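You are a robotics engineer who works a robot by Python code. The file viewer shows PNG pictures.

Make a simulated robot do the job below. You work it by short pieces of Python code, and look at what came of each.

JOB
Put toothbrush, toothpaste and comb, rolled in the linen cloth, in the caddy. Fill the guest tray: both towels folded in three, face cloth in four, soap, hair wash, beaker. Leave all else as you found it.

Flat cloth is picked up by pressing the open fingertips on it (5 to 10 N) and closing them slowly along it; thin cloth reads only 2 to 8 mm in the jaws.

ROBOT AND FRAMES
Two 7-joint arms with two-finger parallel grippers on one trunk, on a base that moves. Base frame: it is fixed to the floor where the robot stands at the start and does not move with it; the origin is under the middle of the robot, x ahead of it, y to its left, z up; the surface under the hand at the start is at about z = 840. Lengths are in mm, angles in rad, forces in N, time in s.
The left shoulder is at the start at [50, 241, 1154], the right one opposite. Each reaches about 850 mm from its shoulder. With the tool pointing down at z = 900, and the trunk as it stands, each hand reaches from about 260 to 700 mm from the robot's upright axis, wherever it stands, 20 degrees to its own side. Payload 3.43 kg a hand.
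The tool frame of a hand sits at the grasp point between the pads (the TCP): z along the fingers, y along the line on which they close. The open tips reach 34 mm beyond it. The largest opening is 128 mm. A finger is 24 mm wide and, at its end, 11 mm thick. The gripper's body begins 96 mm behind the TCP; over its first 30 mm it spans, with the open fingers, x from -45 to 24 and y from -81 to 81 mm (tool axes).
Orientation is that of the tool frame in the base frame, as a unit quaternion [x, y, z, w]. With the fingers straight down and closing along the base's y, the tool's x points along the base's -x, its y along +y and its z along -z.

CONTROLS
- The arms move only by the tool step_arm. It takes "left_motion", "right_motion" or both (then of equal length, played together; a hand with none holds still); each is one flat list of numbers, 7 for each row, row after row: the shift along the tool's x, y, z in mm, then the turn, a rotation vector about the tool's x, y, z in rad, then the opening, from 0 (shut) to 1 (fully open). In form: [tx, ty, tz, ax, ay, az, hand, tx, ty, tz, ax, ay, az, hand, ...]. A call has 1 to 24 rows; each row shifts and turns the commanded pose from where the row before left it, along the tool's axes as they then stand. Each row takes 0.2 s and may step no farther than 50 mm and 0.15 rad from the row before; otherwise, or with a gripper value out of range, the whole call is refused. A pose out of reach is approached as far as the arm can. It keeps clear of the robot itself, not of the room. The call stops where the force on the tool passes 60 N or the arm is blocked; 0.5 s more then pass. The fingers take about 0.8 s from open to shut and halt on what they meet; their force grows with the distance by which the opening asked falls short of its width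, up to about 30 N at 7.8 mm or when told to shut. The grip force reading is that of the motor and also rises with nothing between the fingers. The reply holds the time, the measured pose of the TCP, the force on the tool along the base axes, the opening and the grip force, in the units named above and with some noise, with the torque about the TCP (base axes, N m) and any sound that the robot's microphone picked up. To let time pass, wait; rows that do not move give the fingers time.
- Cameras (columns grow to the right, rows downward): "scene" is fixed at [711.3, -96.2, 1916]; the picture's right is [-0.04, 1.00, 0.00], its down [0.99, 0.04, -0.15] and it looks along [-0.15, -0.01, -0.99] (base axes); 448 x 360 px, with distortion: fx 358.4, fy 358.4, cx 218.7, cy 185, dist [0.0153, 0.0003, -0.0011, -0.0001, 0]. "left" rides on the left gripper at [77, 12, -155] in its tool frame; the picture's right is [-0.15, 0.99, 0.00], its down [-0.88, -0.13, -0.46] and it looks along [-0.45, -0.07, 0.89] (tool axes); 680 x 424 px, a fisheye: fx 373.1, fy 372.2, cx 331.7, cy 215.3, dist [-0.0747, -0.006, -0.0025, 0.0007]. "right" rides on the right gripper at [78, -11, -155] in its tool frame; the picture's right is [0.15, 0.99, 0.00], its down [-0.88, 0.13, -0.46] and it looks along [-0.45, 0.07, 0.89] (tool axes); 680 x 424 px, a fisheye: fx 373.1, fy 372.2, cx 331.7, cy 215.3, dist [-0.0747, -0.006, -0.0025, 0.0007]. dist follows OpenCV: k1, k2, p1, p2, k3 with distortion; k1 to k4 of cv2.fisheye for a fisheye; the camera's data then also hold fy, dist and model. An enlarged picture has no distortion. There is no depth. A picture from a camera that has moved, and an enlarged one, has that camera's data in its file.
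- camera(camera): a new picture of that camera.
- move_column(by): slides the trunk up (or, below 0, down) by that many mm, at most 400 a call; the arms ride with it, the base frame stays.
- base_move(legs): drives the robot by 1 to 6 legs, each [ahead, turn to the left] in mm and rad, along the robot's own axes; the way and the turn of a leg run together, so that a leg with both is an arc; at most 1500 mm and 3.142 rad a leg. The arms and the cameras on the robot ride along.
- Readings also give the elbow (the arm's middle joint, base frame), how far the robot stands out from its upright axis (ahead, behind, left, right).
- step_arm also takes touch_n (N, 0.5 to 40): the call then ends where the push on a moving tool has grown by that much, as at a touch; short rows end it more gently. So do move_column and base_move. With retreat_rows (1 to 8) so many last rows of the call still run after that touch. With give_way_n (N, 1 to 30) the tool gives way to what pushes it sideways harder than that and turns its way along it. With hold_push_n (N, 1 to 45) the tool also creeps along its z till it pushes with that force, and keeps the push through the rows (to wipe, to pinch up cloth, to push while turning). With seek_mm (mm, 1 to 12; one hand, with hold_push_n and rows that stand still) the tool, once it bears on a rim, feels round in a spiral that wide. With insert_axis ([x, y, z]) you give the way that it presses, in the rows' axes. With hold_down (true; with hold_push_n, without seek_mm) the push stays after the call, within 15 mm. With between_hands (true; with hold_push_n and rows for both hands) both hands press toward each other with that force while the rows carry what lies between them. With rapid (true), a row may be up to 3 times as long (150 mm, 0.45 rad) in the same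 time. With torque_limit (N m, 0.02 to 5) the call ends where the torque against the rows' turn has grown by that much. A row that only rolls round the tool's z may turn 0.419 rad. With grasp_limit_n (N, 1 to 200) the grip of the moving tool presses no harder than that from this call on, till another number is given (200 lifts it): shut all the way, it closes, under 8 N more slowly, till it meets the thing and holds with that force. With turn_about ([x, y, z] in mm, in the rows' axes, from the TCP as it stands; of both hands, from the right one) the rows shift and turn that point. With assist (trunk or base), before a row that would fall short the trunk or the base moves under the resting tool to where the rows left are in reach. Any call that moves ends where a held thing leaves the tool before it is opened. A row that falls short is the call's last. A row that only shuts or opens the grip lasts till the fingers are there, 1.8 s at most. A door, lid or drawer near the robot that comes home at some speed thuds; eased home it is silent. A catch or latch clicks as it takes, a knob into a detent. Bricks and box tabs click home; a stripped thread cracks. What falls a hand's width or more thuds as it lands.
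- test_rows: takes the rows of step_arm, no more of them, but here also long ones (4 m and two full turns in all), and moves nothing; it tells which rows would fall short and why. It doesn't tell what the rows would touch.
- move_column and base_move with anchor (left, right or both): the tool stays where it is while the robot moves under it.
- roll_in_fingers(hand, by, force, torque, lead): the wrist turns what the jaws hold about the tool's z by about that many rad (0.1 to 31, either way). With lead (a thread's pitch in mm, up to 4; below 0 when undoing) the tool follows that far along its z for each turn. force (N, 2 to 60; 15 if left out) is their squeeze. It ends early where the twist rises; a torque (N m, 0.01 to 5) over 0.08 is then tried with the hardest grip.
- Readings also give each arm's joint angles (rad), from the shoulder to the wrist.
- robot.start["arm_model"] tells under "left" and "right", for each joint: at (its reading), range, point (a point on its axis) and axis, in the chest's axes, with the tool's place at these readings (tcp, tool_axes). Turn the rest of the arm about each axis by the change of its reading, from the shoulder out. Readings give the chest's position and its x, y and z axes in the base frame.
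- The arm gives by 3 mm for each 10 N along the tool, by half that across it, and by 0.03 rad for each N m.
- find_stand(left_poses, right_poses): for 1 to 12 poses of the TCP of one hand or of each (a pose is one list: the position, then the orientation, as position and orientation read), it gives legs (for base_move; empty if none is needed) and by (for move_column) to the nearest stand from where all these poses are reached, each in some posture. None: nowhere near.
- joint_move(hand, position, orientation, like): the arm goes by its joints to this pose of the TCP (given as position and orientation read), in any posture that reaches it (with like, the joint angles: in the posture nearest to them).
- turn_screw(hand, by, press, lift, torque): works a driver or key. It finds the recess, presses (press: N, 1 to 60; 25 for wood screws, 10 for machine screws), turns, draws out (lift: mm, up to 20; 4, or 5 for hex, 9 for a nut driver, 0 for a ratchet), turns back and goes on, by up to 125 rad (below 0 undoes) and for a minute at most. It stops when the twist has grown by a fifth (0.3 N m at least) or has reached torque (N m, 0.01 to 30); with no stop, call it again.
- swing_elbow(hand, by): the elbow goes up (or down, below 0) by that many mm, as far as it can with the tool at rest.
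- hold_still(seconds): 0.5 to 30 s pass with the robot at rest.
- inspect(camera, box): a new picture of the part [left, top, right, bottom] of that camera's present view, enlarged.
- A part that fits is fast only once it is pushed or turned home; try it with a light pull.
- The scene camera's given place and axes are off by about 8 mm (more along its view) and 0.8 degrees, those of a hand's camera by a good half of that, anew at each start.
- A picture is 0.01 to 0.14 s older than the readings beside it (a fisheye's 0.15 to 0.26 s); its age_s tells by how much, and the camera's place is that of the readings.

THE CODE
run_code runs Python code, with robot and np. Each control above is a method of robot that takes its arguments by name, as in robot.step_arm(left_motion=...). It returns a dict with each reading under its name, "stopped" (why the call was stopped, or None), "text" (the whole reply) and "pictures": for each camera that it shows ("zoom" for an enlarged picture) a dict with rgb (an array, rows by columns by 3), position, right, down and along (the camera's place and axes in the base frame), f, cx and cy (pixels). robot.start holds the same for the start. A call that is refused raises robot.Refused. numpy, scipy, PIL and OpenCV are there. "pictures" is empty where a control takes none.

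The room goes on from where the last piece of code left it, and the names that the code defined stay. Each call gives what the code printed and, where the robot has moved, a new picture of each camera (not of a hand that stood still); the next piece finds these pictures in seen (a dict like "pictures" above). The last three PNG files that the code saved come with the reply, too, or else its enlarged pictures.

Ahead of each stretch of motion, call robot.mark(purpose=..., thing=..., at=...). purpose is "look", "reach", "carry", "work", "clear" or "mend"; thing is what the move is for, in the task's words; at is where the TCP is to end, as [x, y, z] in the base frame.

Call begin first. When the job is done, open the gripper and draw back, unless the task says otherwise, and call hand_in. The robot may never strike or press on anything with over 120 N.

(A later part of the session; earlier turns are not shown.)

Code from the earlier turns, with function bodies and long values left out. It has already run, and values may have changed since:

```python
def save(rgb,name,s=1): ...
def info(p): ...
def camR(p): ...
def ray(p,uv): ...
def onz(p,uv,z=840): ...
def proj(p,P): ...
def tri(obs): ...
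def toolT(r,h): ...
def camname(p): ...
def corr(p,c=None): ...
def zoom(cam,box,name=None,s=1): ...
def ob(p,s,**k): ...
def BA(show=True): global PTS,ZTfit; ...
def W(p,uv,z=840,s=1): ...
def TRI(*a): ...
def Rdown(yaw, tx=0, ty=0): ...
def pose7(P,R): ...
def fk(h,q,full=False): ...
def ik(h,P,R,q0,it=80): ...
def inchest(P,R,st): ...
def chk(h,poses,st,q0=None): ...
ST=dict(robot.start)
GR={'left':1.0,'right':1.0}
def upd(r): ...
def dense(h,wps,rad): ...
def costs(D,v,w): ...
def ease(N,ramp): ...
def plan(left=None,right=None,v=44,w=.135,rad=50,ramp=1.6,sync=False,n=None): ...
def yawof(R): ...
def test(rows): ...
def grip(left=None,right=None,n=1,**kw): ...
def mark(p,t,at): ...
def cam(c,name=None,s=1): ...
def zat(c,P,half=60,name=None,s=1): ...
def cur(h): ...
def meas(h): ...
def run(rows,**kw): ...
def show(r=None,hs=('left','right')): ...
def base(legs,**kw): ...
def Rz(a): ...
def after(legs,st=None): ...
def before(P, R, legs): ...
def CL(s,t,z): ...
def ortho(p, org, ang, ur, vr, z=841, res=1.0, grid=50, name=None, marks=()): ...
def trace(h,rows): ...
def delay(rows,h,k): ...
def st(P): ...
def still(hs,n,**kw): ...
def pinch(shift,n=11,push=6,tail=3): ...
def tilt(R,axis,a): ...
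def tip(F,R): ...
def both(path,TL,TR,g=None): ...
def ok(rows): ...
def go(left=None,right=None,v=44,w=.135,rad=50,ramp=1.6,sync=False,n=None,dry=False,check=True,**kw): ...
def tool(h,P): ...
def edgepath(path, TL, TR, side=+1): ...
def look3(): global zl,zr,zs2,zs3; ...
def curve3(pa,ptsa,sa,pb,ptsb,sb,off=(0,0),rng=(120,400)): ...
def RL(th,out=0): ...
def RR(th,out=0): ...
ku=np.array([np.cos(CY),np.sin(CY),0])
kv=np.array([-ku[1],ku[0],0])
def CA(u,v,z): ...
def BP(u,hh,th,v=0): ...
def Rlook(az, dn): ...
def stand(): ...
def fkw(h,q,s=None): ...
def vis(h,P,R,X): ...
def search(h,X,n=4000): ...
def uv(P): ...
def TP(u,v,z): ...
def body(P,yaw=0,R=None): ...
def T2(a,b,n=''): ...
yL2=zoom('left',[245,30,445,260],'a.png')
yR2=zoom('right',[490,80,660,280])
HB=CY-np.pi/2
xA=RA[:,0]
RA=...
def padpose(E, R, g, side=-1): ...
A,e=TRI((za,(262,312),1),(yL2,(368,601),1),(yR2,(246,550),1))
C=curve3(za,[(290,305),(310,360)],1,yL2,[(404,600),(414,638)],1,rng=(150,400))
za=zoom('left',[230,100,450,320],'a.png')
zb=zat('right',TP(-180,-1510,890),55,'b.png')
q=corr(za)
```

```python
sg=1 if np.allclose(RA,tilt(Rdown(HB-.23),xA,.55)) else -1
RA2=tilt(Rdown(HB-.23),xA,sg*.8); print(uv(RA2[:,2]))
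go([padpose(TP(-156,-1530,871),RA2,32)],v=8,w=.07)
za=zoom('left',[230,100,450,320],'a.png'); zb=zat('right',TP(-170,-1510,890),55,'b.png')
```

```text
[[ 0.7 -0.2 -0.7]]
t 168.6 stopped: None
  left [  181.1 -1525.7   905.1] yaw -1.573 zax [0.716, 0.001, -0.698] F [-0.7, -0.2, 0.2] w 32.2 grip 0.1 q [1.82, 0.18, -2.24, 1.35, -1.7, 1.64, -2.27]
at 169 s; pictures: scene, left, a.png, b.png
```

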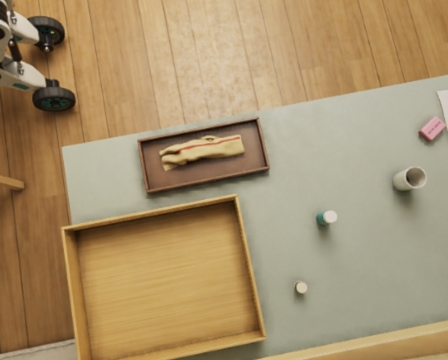

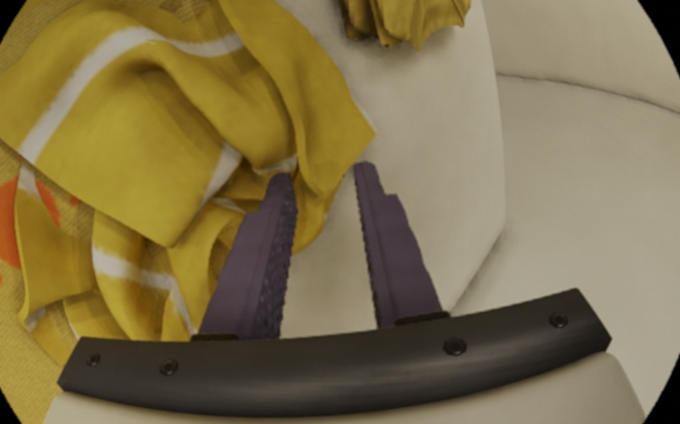

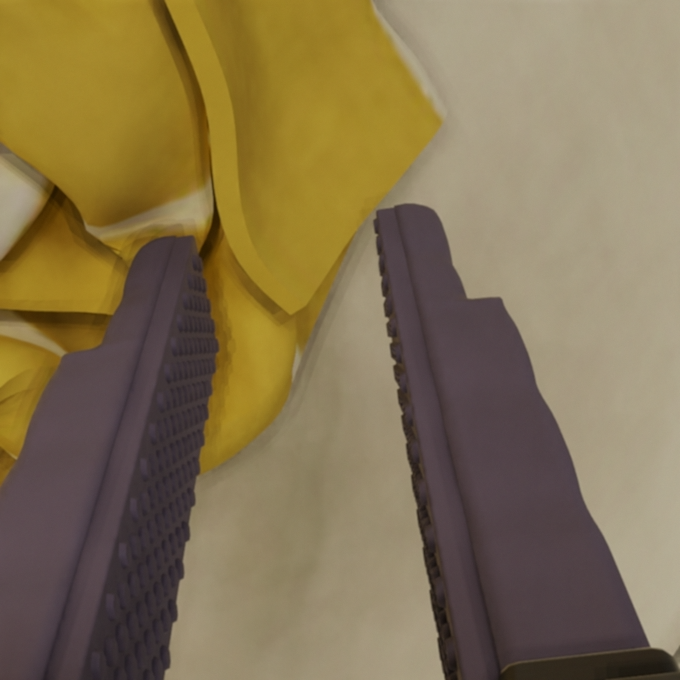

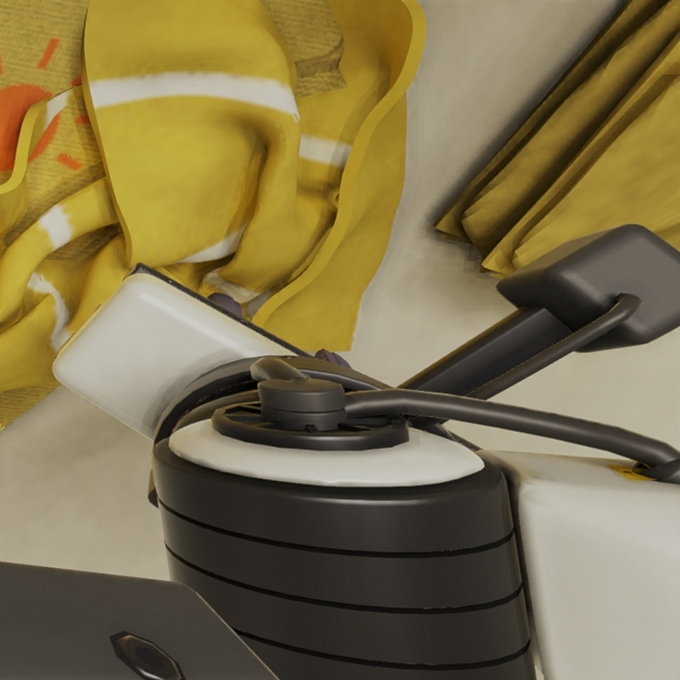

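```python
C=curve3(za,[(292,315),(255,268),(232,210),(226,150),(216,80)],1,zb,[(345,205),(335,240),(315,268),(290,290),(262,315),(243,338),(235,360)],1,rng=(150,300))
print(np.c_[np.array([tool('left',c) for c in C[:,:3]]),uv(C[:,:3]),C[:,3]])
X,e=TRI((za,(442,120),1),(zb,(352,350),1)); print('long edge end',tool('left',X),uv(X),e)
```

```text
[[  -10.1    -0.6    38.2  -146.  -1542.9   878.      0.5]
 [    3.     -5.5    32.4  -150.4 -1528.4   878.5     0.1]
 [   16.3    -7.2    27.4  -152.  -1514.4   880.8     0.2]
 [   26.5    -6.5    29.5  -147.8 -1504.9   879.9     0.2]
 [   38.7    -6.     28.8  -145.1 -1493.    880.8     0.2]]
long edge end [15.6 33.8 72.2] [[  -93.1 -1528.9   878.9]] [1.4, 1.4]
at 169 s; pictures: none, as the robot has not moved
```

```python
R3=Rdown(HB+.15); R3=tilt(R3,R3[:,0],sg*.05)
Rm=Rdown(HB-.02); Rm=tilt(Rm,Rm[:,0],sg*.4)
go([padpose(TP(-157,-1529,869),Rm,38),padpose(TP(-157,-1528,866),R3,38)],v=8,w=.1,rad=5)
za=zoom('left',[230,100,450,320],'a.png'); zb=zat('right',TP(-150,-1510,890),55,'b.png')
```

```text
t 171.1 stopped: None
  left [  209.4 -1518.6   899.2] yaw -1.194 zax [0.045, 0.02, -0.999] F [-0.1, 0.1, -0.5] w 37.3 grip 0.1 q [1.78, 0.64, -1.96, 1.32, -1.38, 1.39, -2.37]
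at 171 s; pictures: scene, left, a.png, b.png
```

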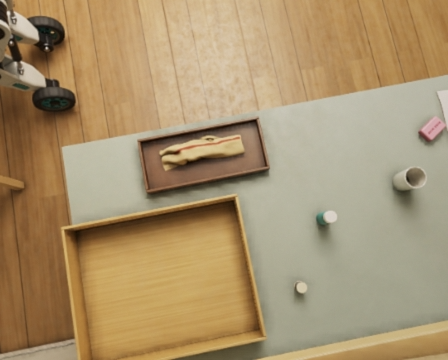

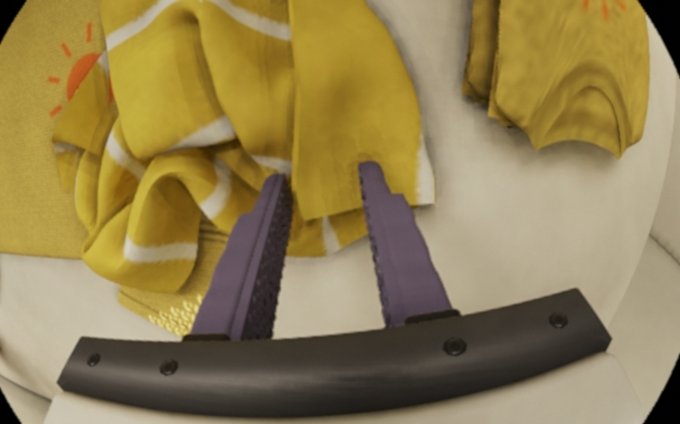

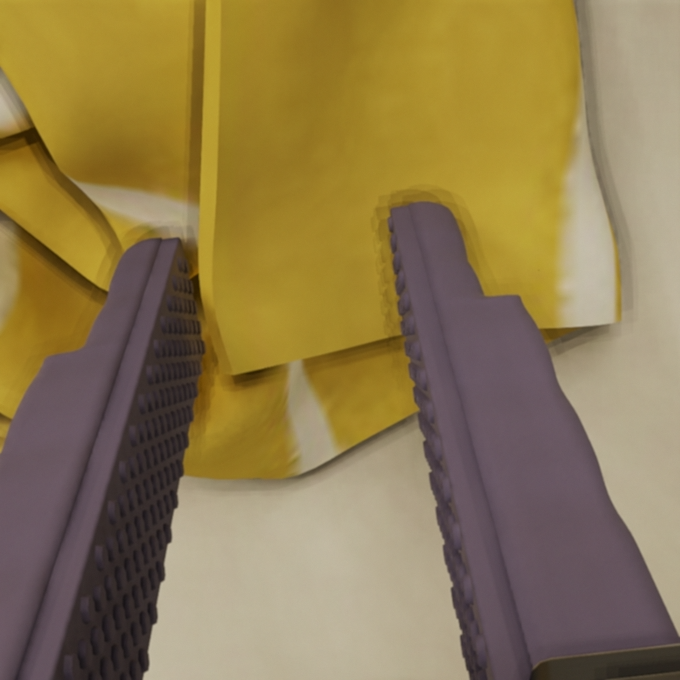

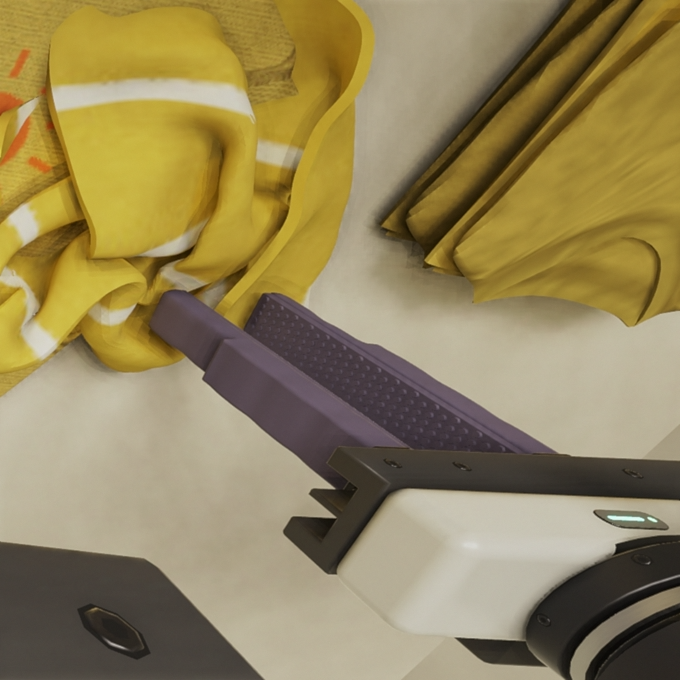

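```python
P,R=cur('left'); n=8
rows=np.zeros((n+2,7)); rows[:n,6]=np.linspace(GR['left'],0,n+1)[1:]; rows[1:n+1,1]=-16/n; rows[:3,2]=1
mark('work','pinch the yellow towel corner',P)
run({'left':rows})
za=zoom('left',[230,100,450,320],'a.png'); zb=zat('right',TP(-150,-1510,890),55,'b.png')
```

```text
t 173.1 stopped: None
  left [  194.  -1524.6   896.4] yaw -1.191 zax [0.047, 0.019, -0.999] F [0.2, -0.1, -0.9] w 8.2 grip 12.3 q [1.78, 0.6, -1.98, 1.31, -1.36, 1.37, -2.34]
at 173 s; pictures: scene, left, a.png, b.png
```

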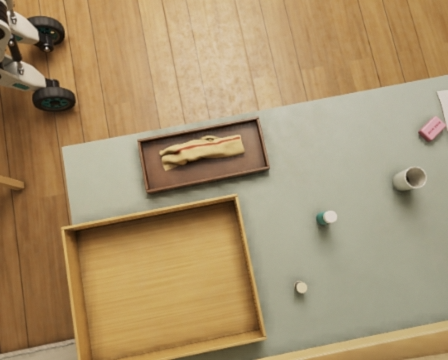

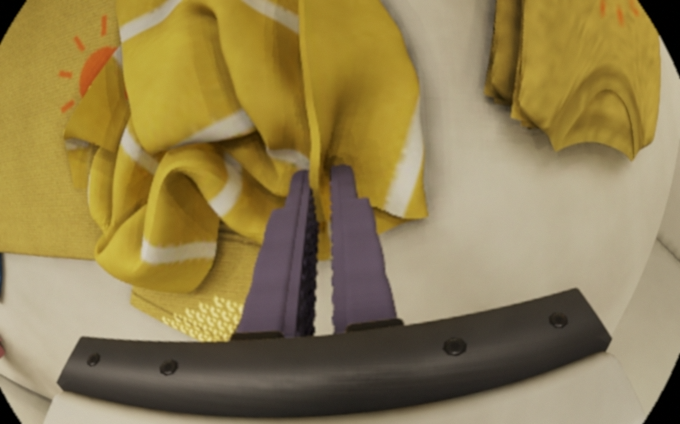

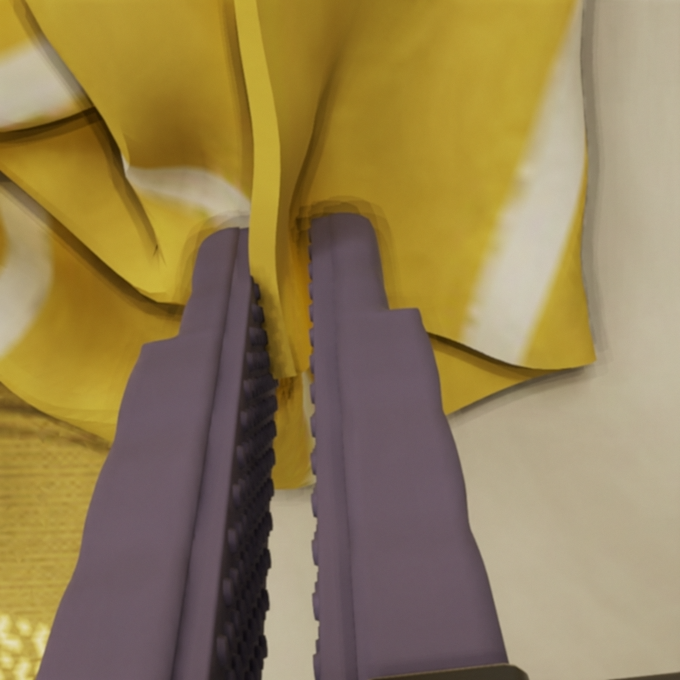

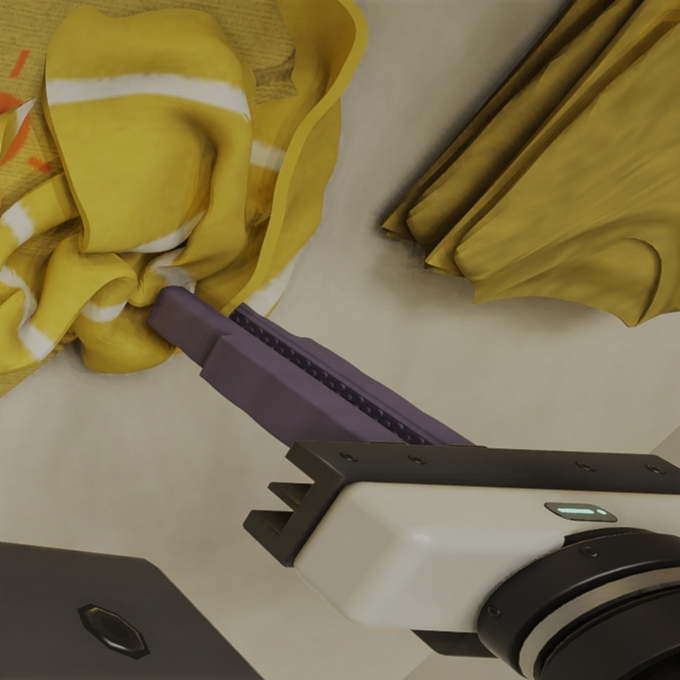

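```python
mark('work','spread the yellow towel',TP(-25,-1345,960))
P,R=cur('left')
go([(P+[0,0,60],R),(TP(-70,-1450,975),Rdown(HB+.8)),(TP(-25,-1345,960),Rdown(HB+np.pi/2))],v=22,rad=50)
za=zoom('left',[130,0,530,330],'a.png'); zb=zat('right',TP(-200,-1400,870),100,'b.png')
```

```text
t 176.5 stopped: None
  left [  281.1 -1315.3   958.8] yaw 0.224 zax [0.002, 0.002, -1.0] F [0.5, -0.4, 0.2] w 7.2 grip 8.8 q [2.12, 1.38, -2.03, 2.03, -1.45, 1.61, -0.95]
at 177 s; pictures: scene, left, a.png, b.png
```

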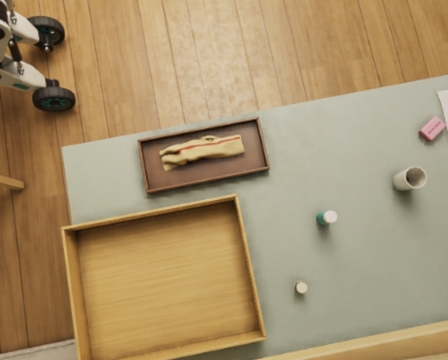

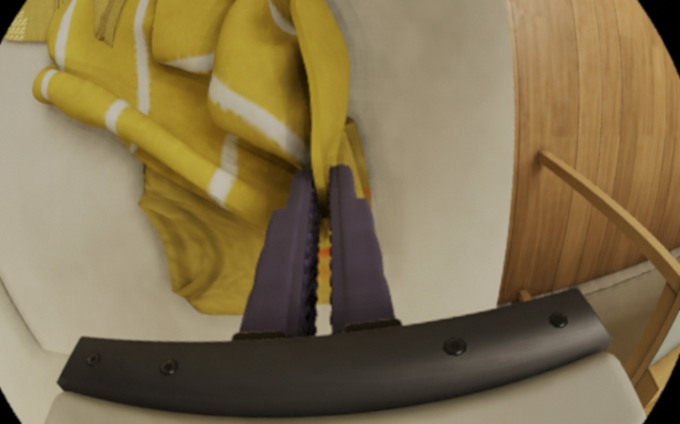

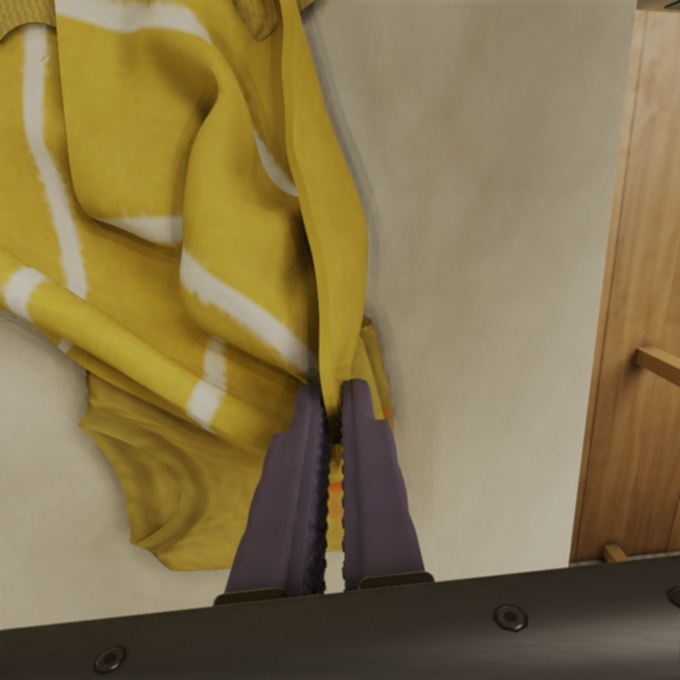

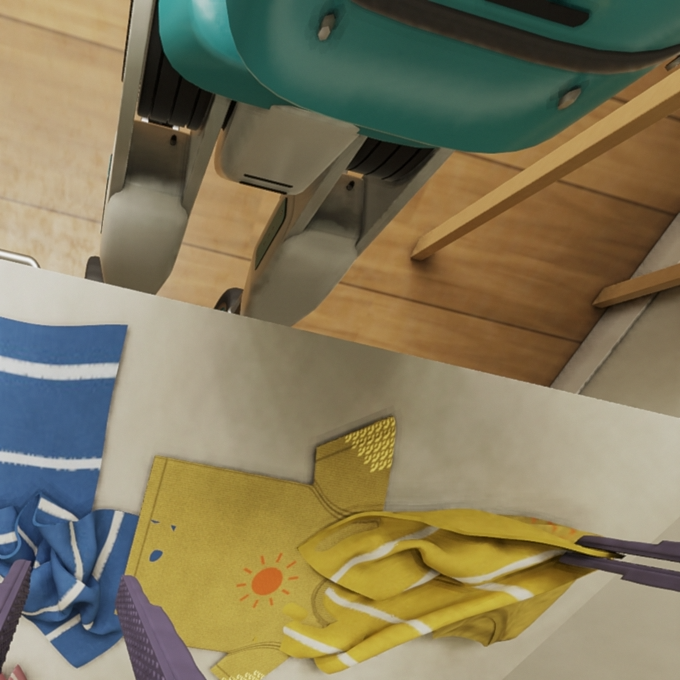

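```python
zb=zoom('right',[530,115,630,235],'b.png'); za=zoom('left',[130,0,340,30],'a.png'); print(info(za))
```

```text
{'position': [202.8, -1322.4, 1114.8], 'right': [-0.0778, 0.997, 0.0033], 'down': [0.8864, 0.0676, 0.458], 'along': [0.4563, 0.0386, -0.889], 'f': 865.3, 'cx': 657.4, 'cy': 932.5, 'age_s': 0.253, 'cam': 'left'}
at 177 s; pictures: b.png, a.png
```

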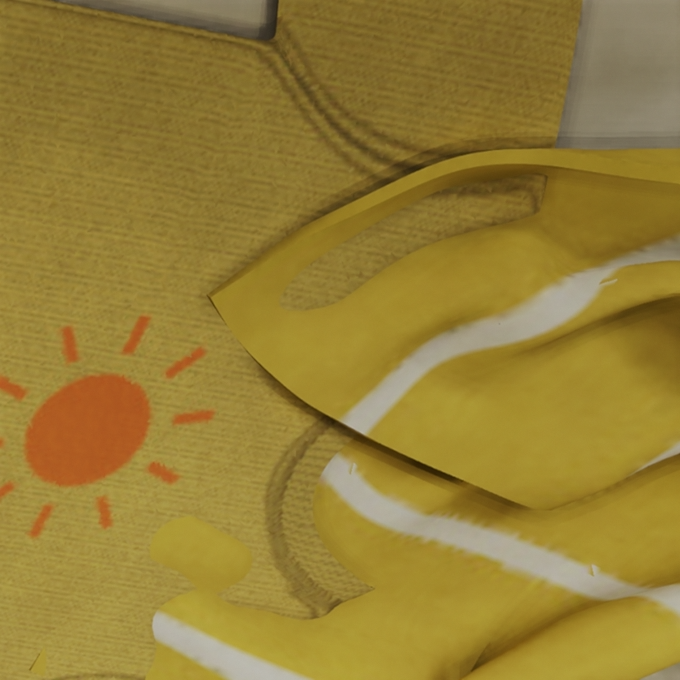

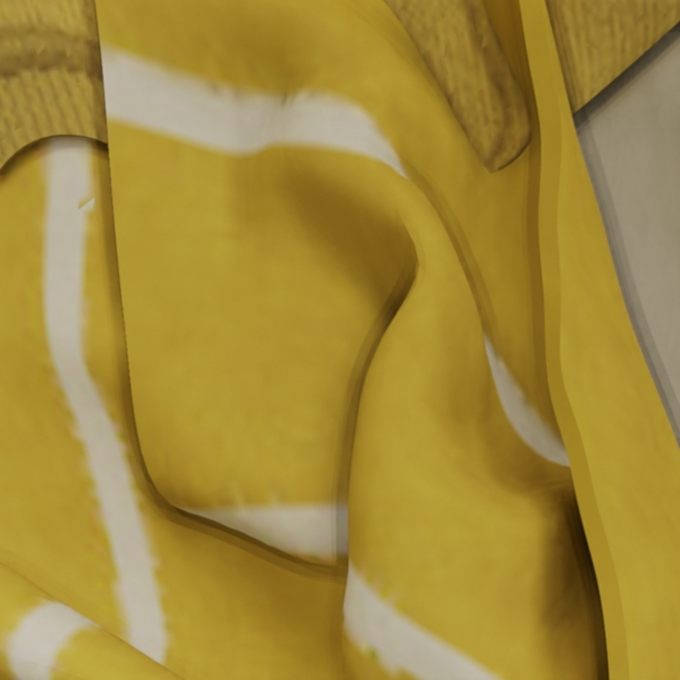

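```python
za=zoom('left',[90,0,400,20],'a.png')
for z in (848,860,872): X=W(zb,[[210,296],[300,232],[400,182],[500,160]],z); print(uv(X).round().tolist(),proj(corr(za),X).round().tolist())
```

```text
[[-268.0, -1402.0, 848.0], [-250.0, -1377.0, 848.0], [-226.0, -1356.0, 848.0], [-198.0, -1345.0, 848.0]] [[229.0, -126.0], [333.0, -46.0], [419.0, 53.0], [473.0, 165.0]]
[[-278.0, -1400.0, 860.0], [-260.0, -1376.0, 860.0], [-238.0, -1356.0, 860.0], [-211.0, -1345.0, 860.0]] [[195.0, -232.0], [308.0, -142.0], [401.0, -31.0], [459.0, 93.0]]
[[-288.0, -1398.0, 872.0], [-271.0, -1375.0, 872.0], [-249.0, -1356.0, 872.0], [-223.0, -1345.0, 872.0]] [[154.0, -363.0], [278.0, -260.0], [379.0, -134.0], [443.0, 6.0]]
at 177 s; pictures: a.png
```

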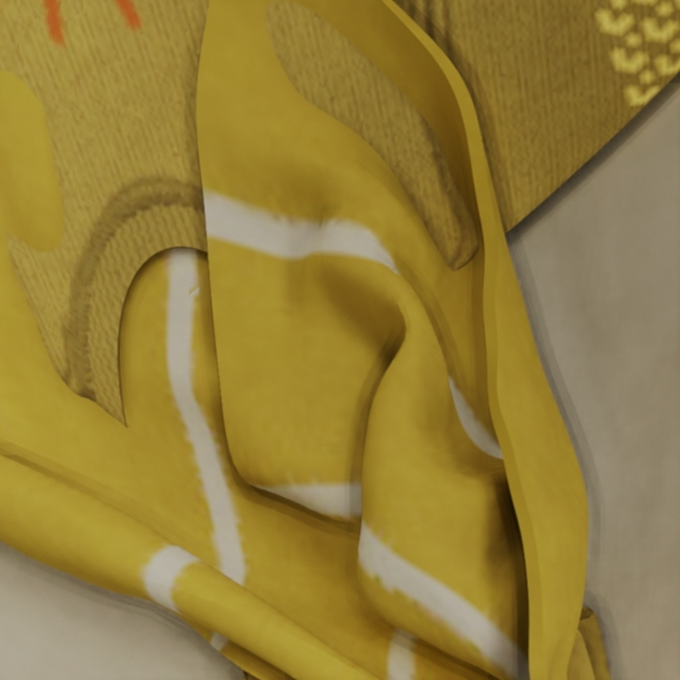

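```python
nB=ku*.83-kv*.55; Bc=TP(-258,-1383,0)+nB*12
RB=Rdown(HB-.585)
mark('reach','yellow towel second corner',Bc+[0,0,880])
go(right=[(Bc+[0,0,985]-ku*40,RB,44),(Bc+[0,0,915],RB,42)],v=36)
zb=zoom('right',[220,60,460,300],'b.png')
```

```text
t 179.7 stopped: None
  right [   73.1 -1409.7   914.8] yaw -1.922 zax [-0.002, 0.003, -1.0] F [-0.2, 1.6, -1.0] w 42.7 grip 0.0 q [1.72, -0.31, -1.77, 1.08, -1.32, 1.43, -1.2]
at 180 s; pictures: scene, right, b.png
```

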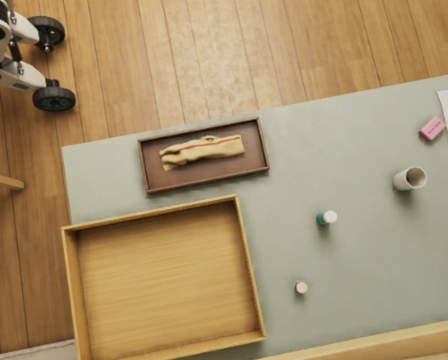

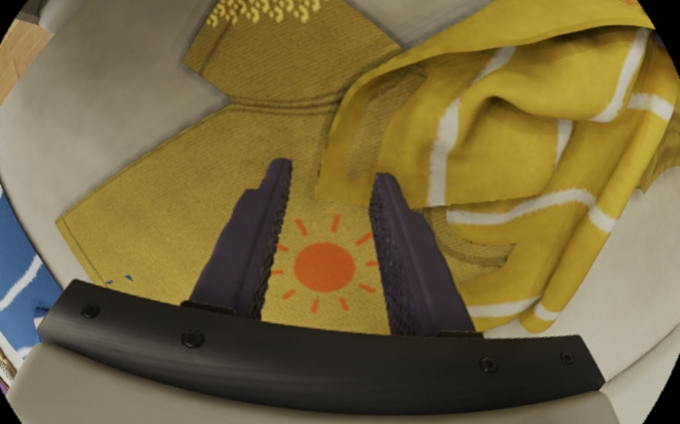

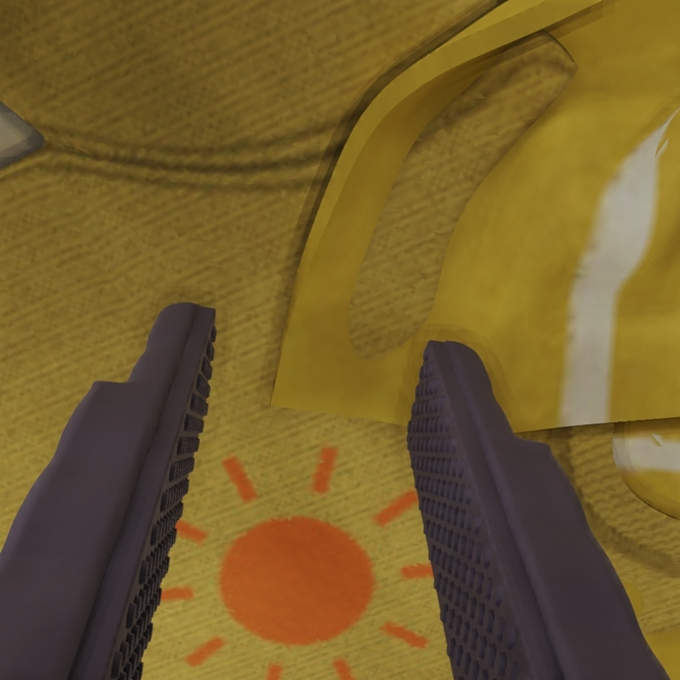

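```python
E=W(zb,[[272,406],[290,300],[315,220],[400,424]],850); print(uv(E),[tool('right',e).round().tolist() for e in E])
P,R=cur('right'); c=tool('right',E[0]); hm=tool('right',E[1])
T=P+R@np.array([c[0]+21,hm[1]+14,0]); print(uv(T))
go(right=[([T[0],T[1],882],RB,42)],v=16)
mark('work','pinch the yellow towel corner',T)
still(('right',),6,hold_push_n=6)
zb=zoom('right',[220,60,460,300],'b.png')
```

```text
[[ -266.  -1403.7   850. ]
 [ -250.2 -1380.4   850. ]
 [ -237.  -1365.5   850. ]
 [ -238.4 -1421.5   850. ]] [[-21.0, -6.0, 65.0], [7.0, -6.0, 65.0], [26.0, -3.0, 65.0], [-21.0, 26.0, 65.0]]
[[ -241.8 -1394.4   914.9]]
test: 4 right hand would fall short: row 2, 3, 4 (row 2: the arm would meet the robot's body; short by 6.0 mm and 0.0 rad; no clear posture reaches the last pose from here; it does with the tool turned by [0.244, -0.087, 0.0] rad about the base axes; with assist the robot looks for a place from which the rows are in reach)

Traceback (most recent call last):
  File "code100", line 4, in <module>
    go(right=[([T[0],T[1],882],RB,42)],v=16)
    ~~^^^^^^^^^^^^^^^^^^^^^^^^^^^^^^^^^^^^^^
  File "code33", line 10, in go
    if not good: print(b.getvalue()); raise Exception('not in reach')
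                                      ^^^^^^^^^^^^^^^^^^^^^^^^^^^^^^^
Exception: not in reach
at 180 s; pictures: scene
```

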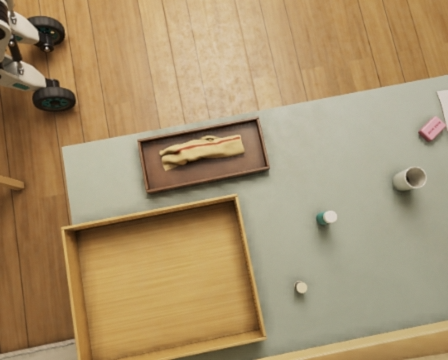

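```python
base([[0,.28]],anchor='both')
go(right=[([T[0],T[1],882],RB,42)],v=16)
mark('work','pinch the yellow towel corner',T)
still(('right',),6,hold_push_n=6)
zb=zoom('right',[220,60,460,300],'b.png')
```

```text
t 182.8 stopped: None
  left [  280.5 -1316.3   959.1] yaw 0.229 zax [0.0, -0.002, -1.0] F [-0.3, 0.5, 0.6] w 6.9 grip 8.7 q [2.03, 0.87, -2.03, 1.77, -1.31, 1.42, -1.04]
  right [   70.8 -1409.3   914.9] yaw -1.921 zax [0.002, 0.001, -1.0] F [0.4, 0.4, -0.4] w 42.7 grip 0.1 q [1.77, 0.08, -1.81, 1.45, -1.35, 1.38, -0.95]
  base [-178.4, -1038.9, -1.059] chest [-178.0, -1041.2, 1148.6] out [534.0, 280.0, 539.0, 305.0]
t 184.2 stopped: None
  right [   81.8 -1413.4   882.8] yaw -1.931 zax [-0.002, 0.003, -1.0] F [1.5, 0.8, 0.9] w 43.0 grip 0.0 q [1.7, 0.04, -1.84, 1.39, -1.38, 1.34, -0.96]
t 185.6 stopped: None
  right [   82.4 -1413.8   877.8] yaw -1.929 zax [0.006, 0.002, -1.0] F [0.7, 0.2, 5.4] w 43.0 grip 0.1 q [1.7, 0.04, -1.85, 1.39, -1.4, 1.32, -0.96]
at 186 s; pictures: scene, right, b.png
```

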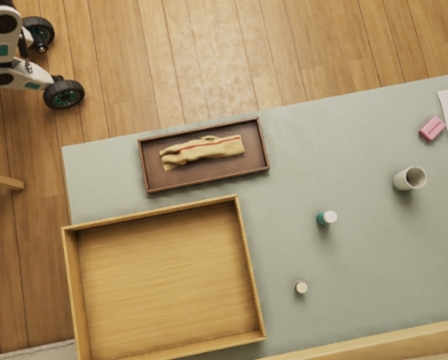

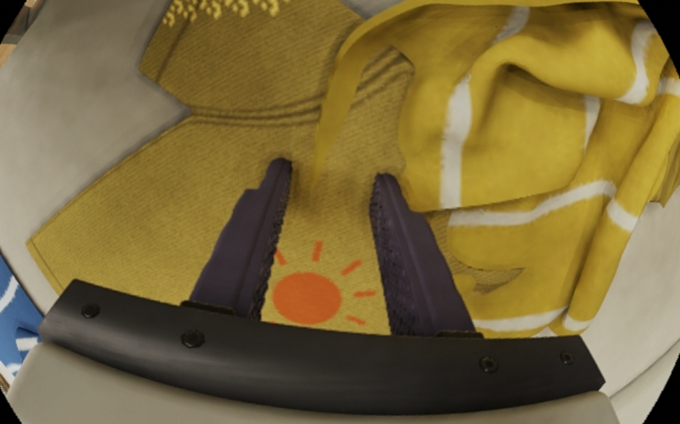

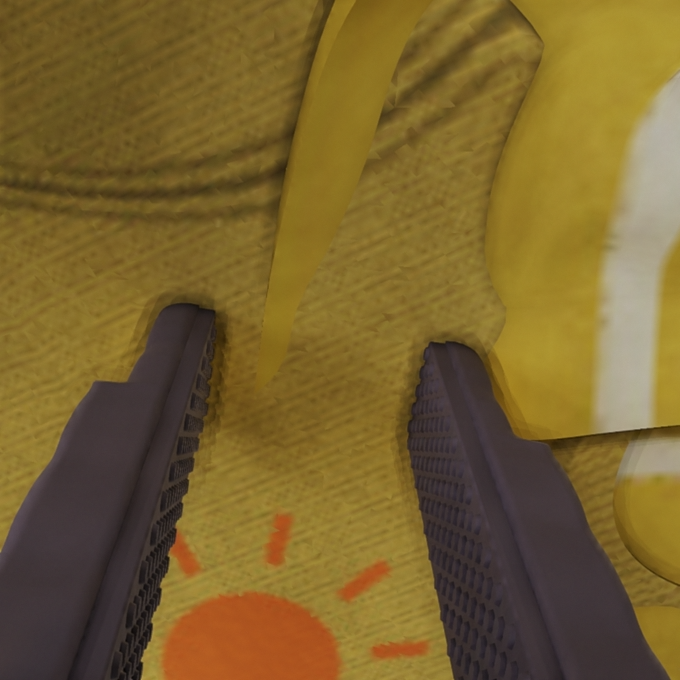

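```python
n=10; rows=np.zeros((n+5,7)); rows[:2,6]=GR['right']; rows[:2,3]=-.03; rows[:2,1]=-1; rows[2:n+2,6]=np.linspace(GR['right'],0,n+1)[1:]; rows[3:n+3,1]=6/n
run({'right':rows},hold_push_n=6)
zb=zoom('right',[220,60,460,300],'b.png')
```

```text
t 190.4 stopped: None
  right [   85.3 -1414.2   876.6] yaw -1.930 zax [0.059, -0.018, -0.998] F [-0.7, 0.1, 6.2] w 5.3 grip 13.2 q [1.7, 0.06, -1.85, 1.44, -1.44, 1.27, -0.92]
at 190 s; pictures: scene, right, b.png
```

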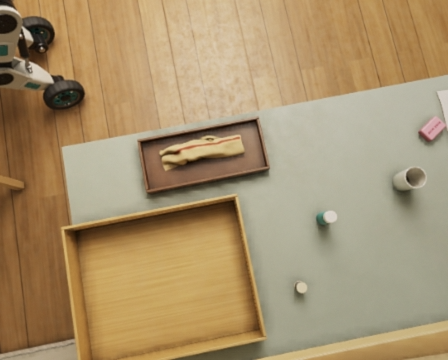

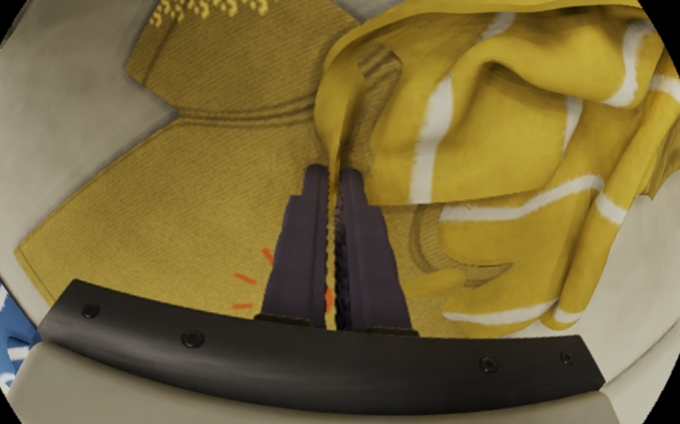

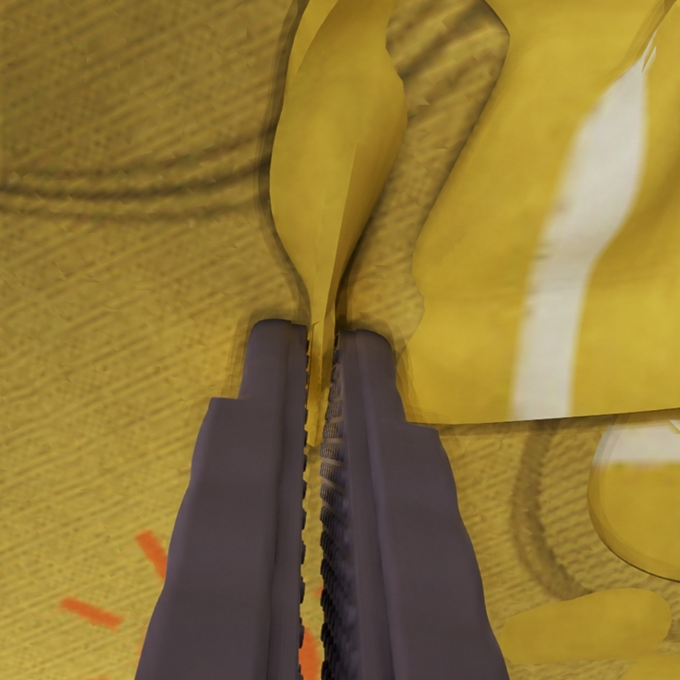

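```python
def hang(x,y,z,sp,th):
    # fingertips at (x, y+-sp/2, z) in the robot's frame, closing ahead-behind, wrists th behind the tips
    o=[]
    for s in(1,-1):
        P,R=body([x,y+s*sp/2,z],R=tilt(Rdown(s*np.pi/2),[0,1,0],-th)); o.append(tip(P,R))
    return o
def robo(P):
    x,y,t=ST['robot x, y, heading']; return Rz(-t)@(np.array(P,float)-[x,y,0])
def tips(): return [meas(h)[0]+34*meas(h)[1][:,2] for h in('left','right')]
print([robo(t) for t in tips()],np.linalg.norm(tips()[0]-tips()[1]))
ws=[hang(455,150,990,238,.1),hang(470,110,1180,242,.55),hang(490,70,1370,244,1.0)]
L=[w[0] for w in ws]; Rr=[w[1] for w in ws]
go(L,Rr,v=36,sync=True,dry=True)
```

```text
[array([465.2, 263.8, 926. ]), array([457.9,  47.6, 842.7])] 231.78188790557735
test: 18 every row is in reach
at 190 s; pictures: scene
```

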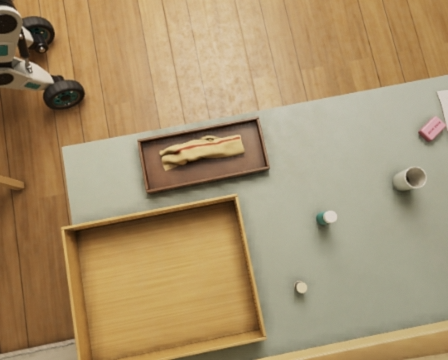

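```python
mark('work','spread the yellow towel',L[-1][0])
go(L,Rr,v=36,sync=True)
za=zoom('left',[0,0,680,424],'a.png'); zb=zoom('right',[0,0,680,424],'b.png')
```

```text
t 194.5 stopped: None
  left [  216.3 -1349.9  1386.3] yaw 0.509 zax [0.412, -0.731, -0.543] F [1.3, -0.6, 1.1] w 6.5 grip 7.1 q [2.65, 0.73, -1.62, 1.73, -1.51, 1.57, -0.58]
  right [    0.8 -1466.6  1386.4] yaw -2.636 zax [0.414, -0.734, -0.538] F [0.5, 0.5, -0.4] w 4.6 grip 12.1 q [2.61, 0.34, -1.56, 1.56, -1.54, 1.6, -0.35]
at 195 s; pictures: scene, right, left, a.png, b.png
```

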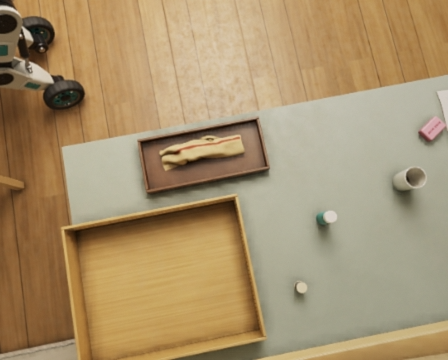

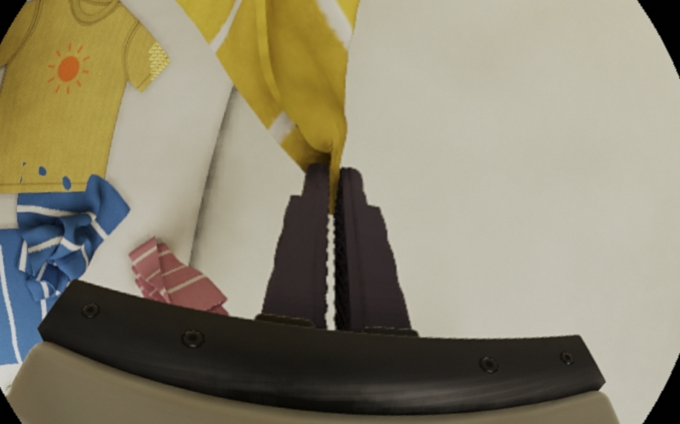

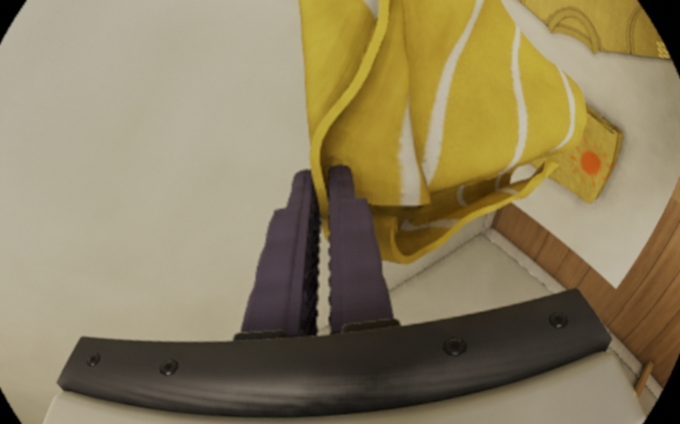

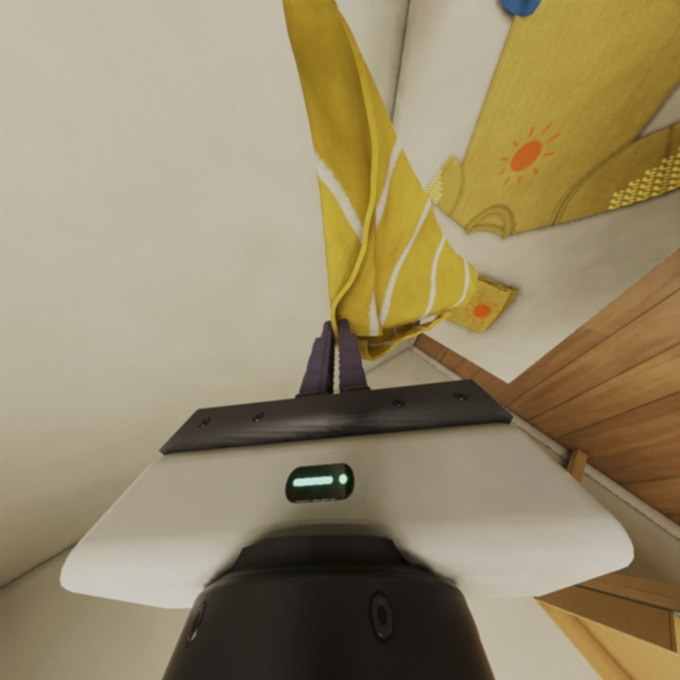

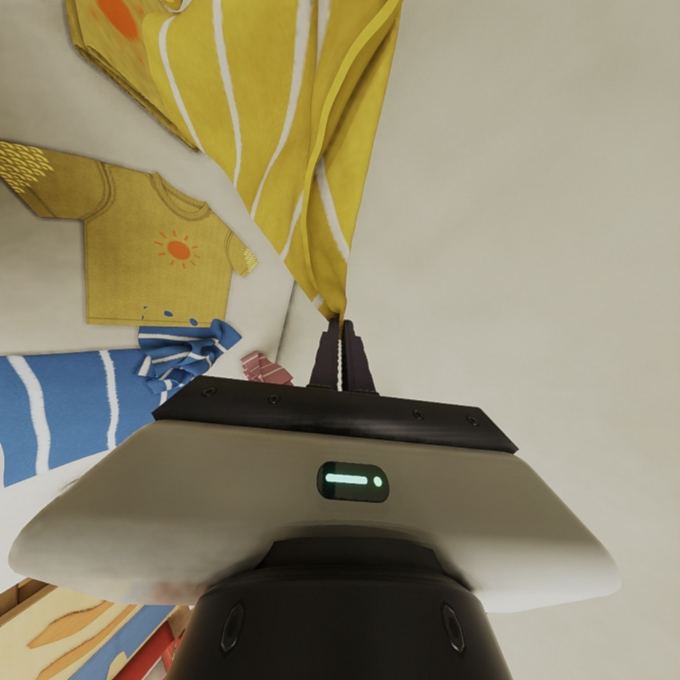

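```python
za=zoom('left',[270,110,410,270],'a.png')
mark('mend','yellow towel corner',cur('left')[0])
P,R=cur('left'); x,y,t=ST['robot x, y, heading']; ly=Rz(t)@[0,1,0]; lx=Rz(t)@[1,0,0]
F=P+34*R[:,2]; R2=tilt(R,R[:,1],.2)
if (R2[:,2]@ly)>0: R2=tilt(R,R[:,1],-.2)
go([tip(F+ly*18,R2)],v=4,w=.05,grasp_limit_n=3)
zb=zoom('left',[200,0,600,300],'b.png')
```

```text
t 201.0 stopped: None
  left [  238.2 -1337.1  1387.4] yaw 0.511 zax [0.232, -0.819, -0.525] F [0.4, 0.1, -0.7] w 7.1 grip 4.4 q [2.59, 0.91, -1.55, 1.75, -1.43, 1.45, -0.74]
at 201 s; pictures: scene, left, a.png, b.png
```

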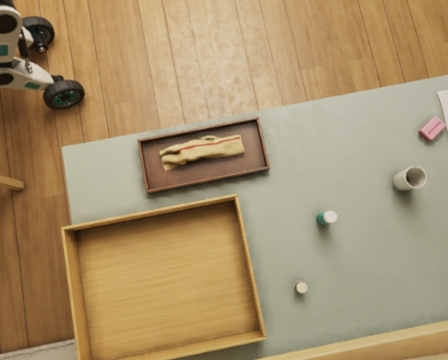

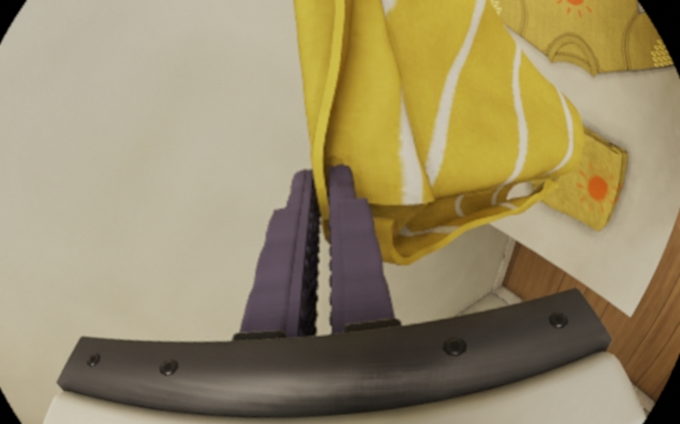

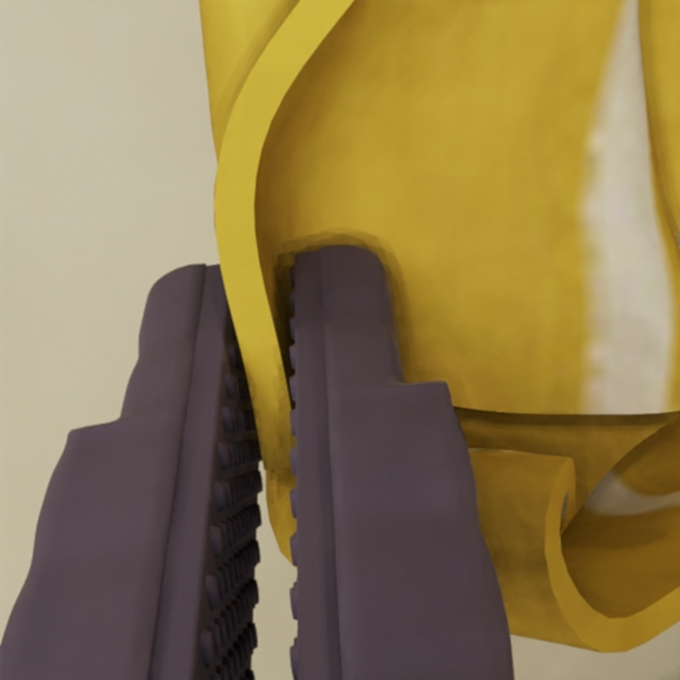

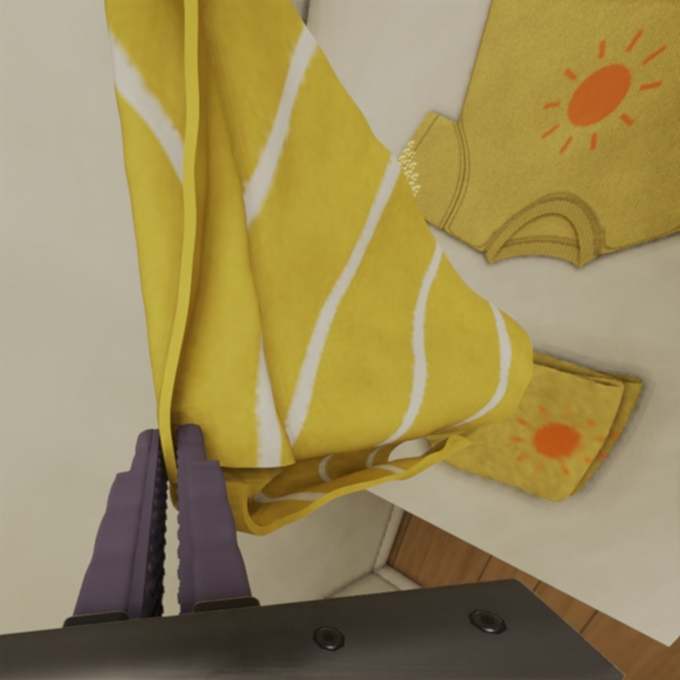

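```python
P,R=cur('left')
go([(P+ly*9-lx*3,R)],v=2.5,ramp=0,grasp_limit_n=2)
print(np.linalg.norm(tips()[0]-tips()[1]),ST['right_wrist_force'],ST['right_gripper_width'])
za=zoom('left',[270,110,410,270],'a.png'); zb=zoom('left',[200,0,600,300],'b.png')
```

```text
t 204.2 stopped: None
  left [  243.4 -1329.7  1386.1] yaw 0.511 zax [0.232, -0.819, -0.525] F [-1.0, 0.1, -0.3] w 7.1 grip 4.1 q [2.59, 0.93, -1.55, 1.75, -1.42, 1.46, -0.76]
271.33646369295246 [-0.4, -0.7, -0.6] 4.6
at 205 s; pictures: scene, left, a.png, b.png
```

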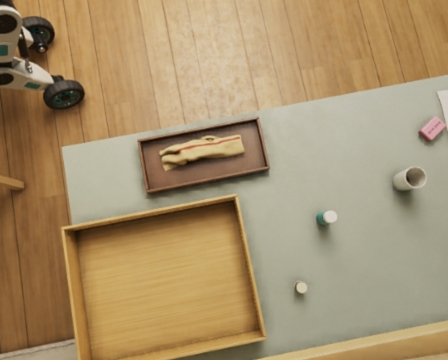

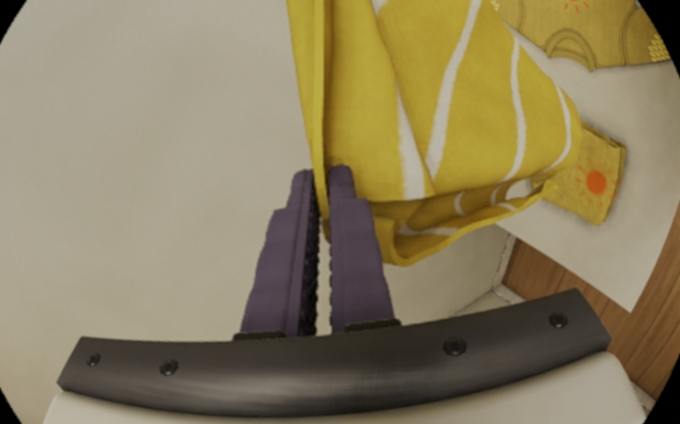

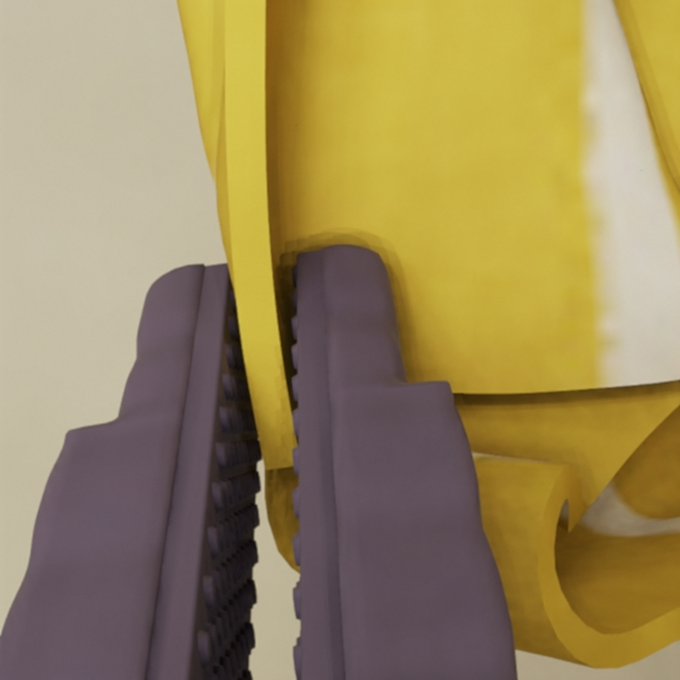

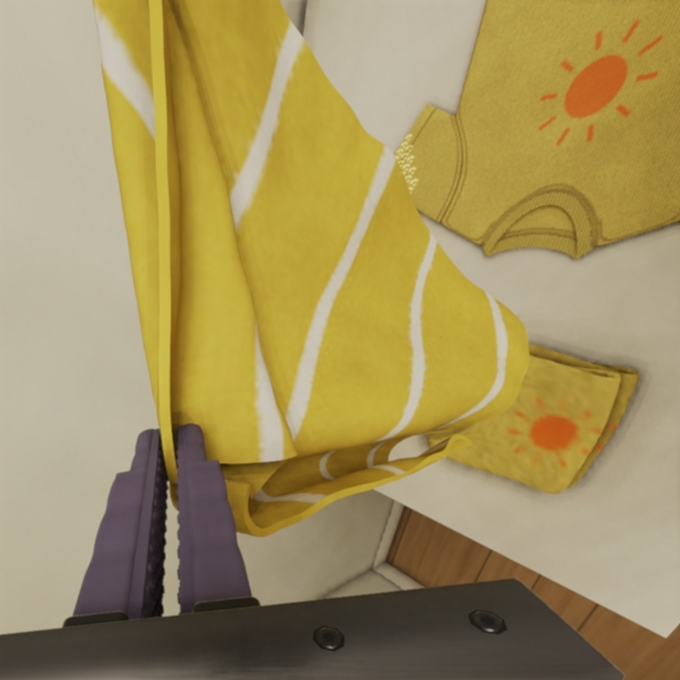

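```python
ws=[hang(610,75,1230,262,.9),hang(490,75,1010,262,.4),hang(385,75,888,262,.05)]
L=[w[0] for w in ws]; Rr=[w[1] for w in ws]
mark('mend','yellow towel corner',L[-1][0])
go(L,Rr,v=40,sync=True,rad=70,grasp_limit_n=200)
za=zoom('left',[240,90,460,310],'a.png'); zb=zoom('left',[0,0,680,424],'b.png'); zc=zoom('right',[0,0,680,424],'c.png')
```

```text
t 208.8 stopped: None
  left [  187.1 -1270.4   924. ] yaw 0.512 zax [0.024, -0.045, -0.999] F [-0.3, -1.2, 0.8] w 4.9 grip 29.9 q [1.97, 0.9, -1.99, 2.17, -1.47, 1.33, -0.36]
  right [  -39.4 -1398.6   919.9] yaw -2.630 zax [0.024, -0.045, -0.999] F [0.3, 0.1, -0.4] w 3.9 grip 29.7 q [1.87, 0.4, -1.86, 1.98, -1.43, 1.31, -0.04]
at 210 s; pictures: scene, right, left, a.png, b.png, c.png
```

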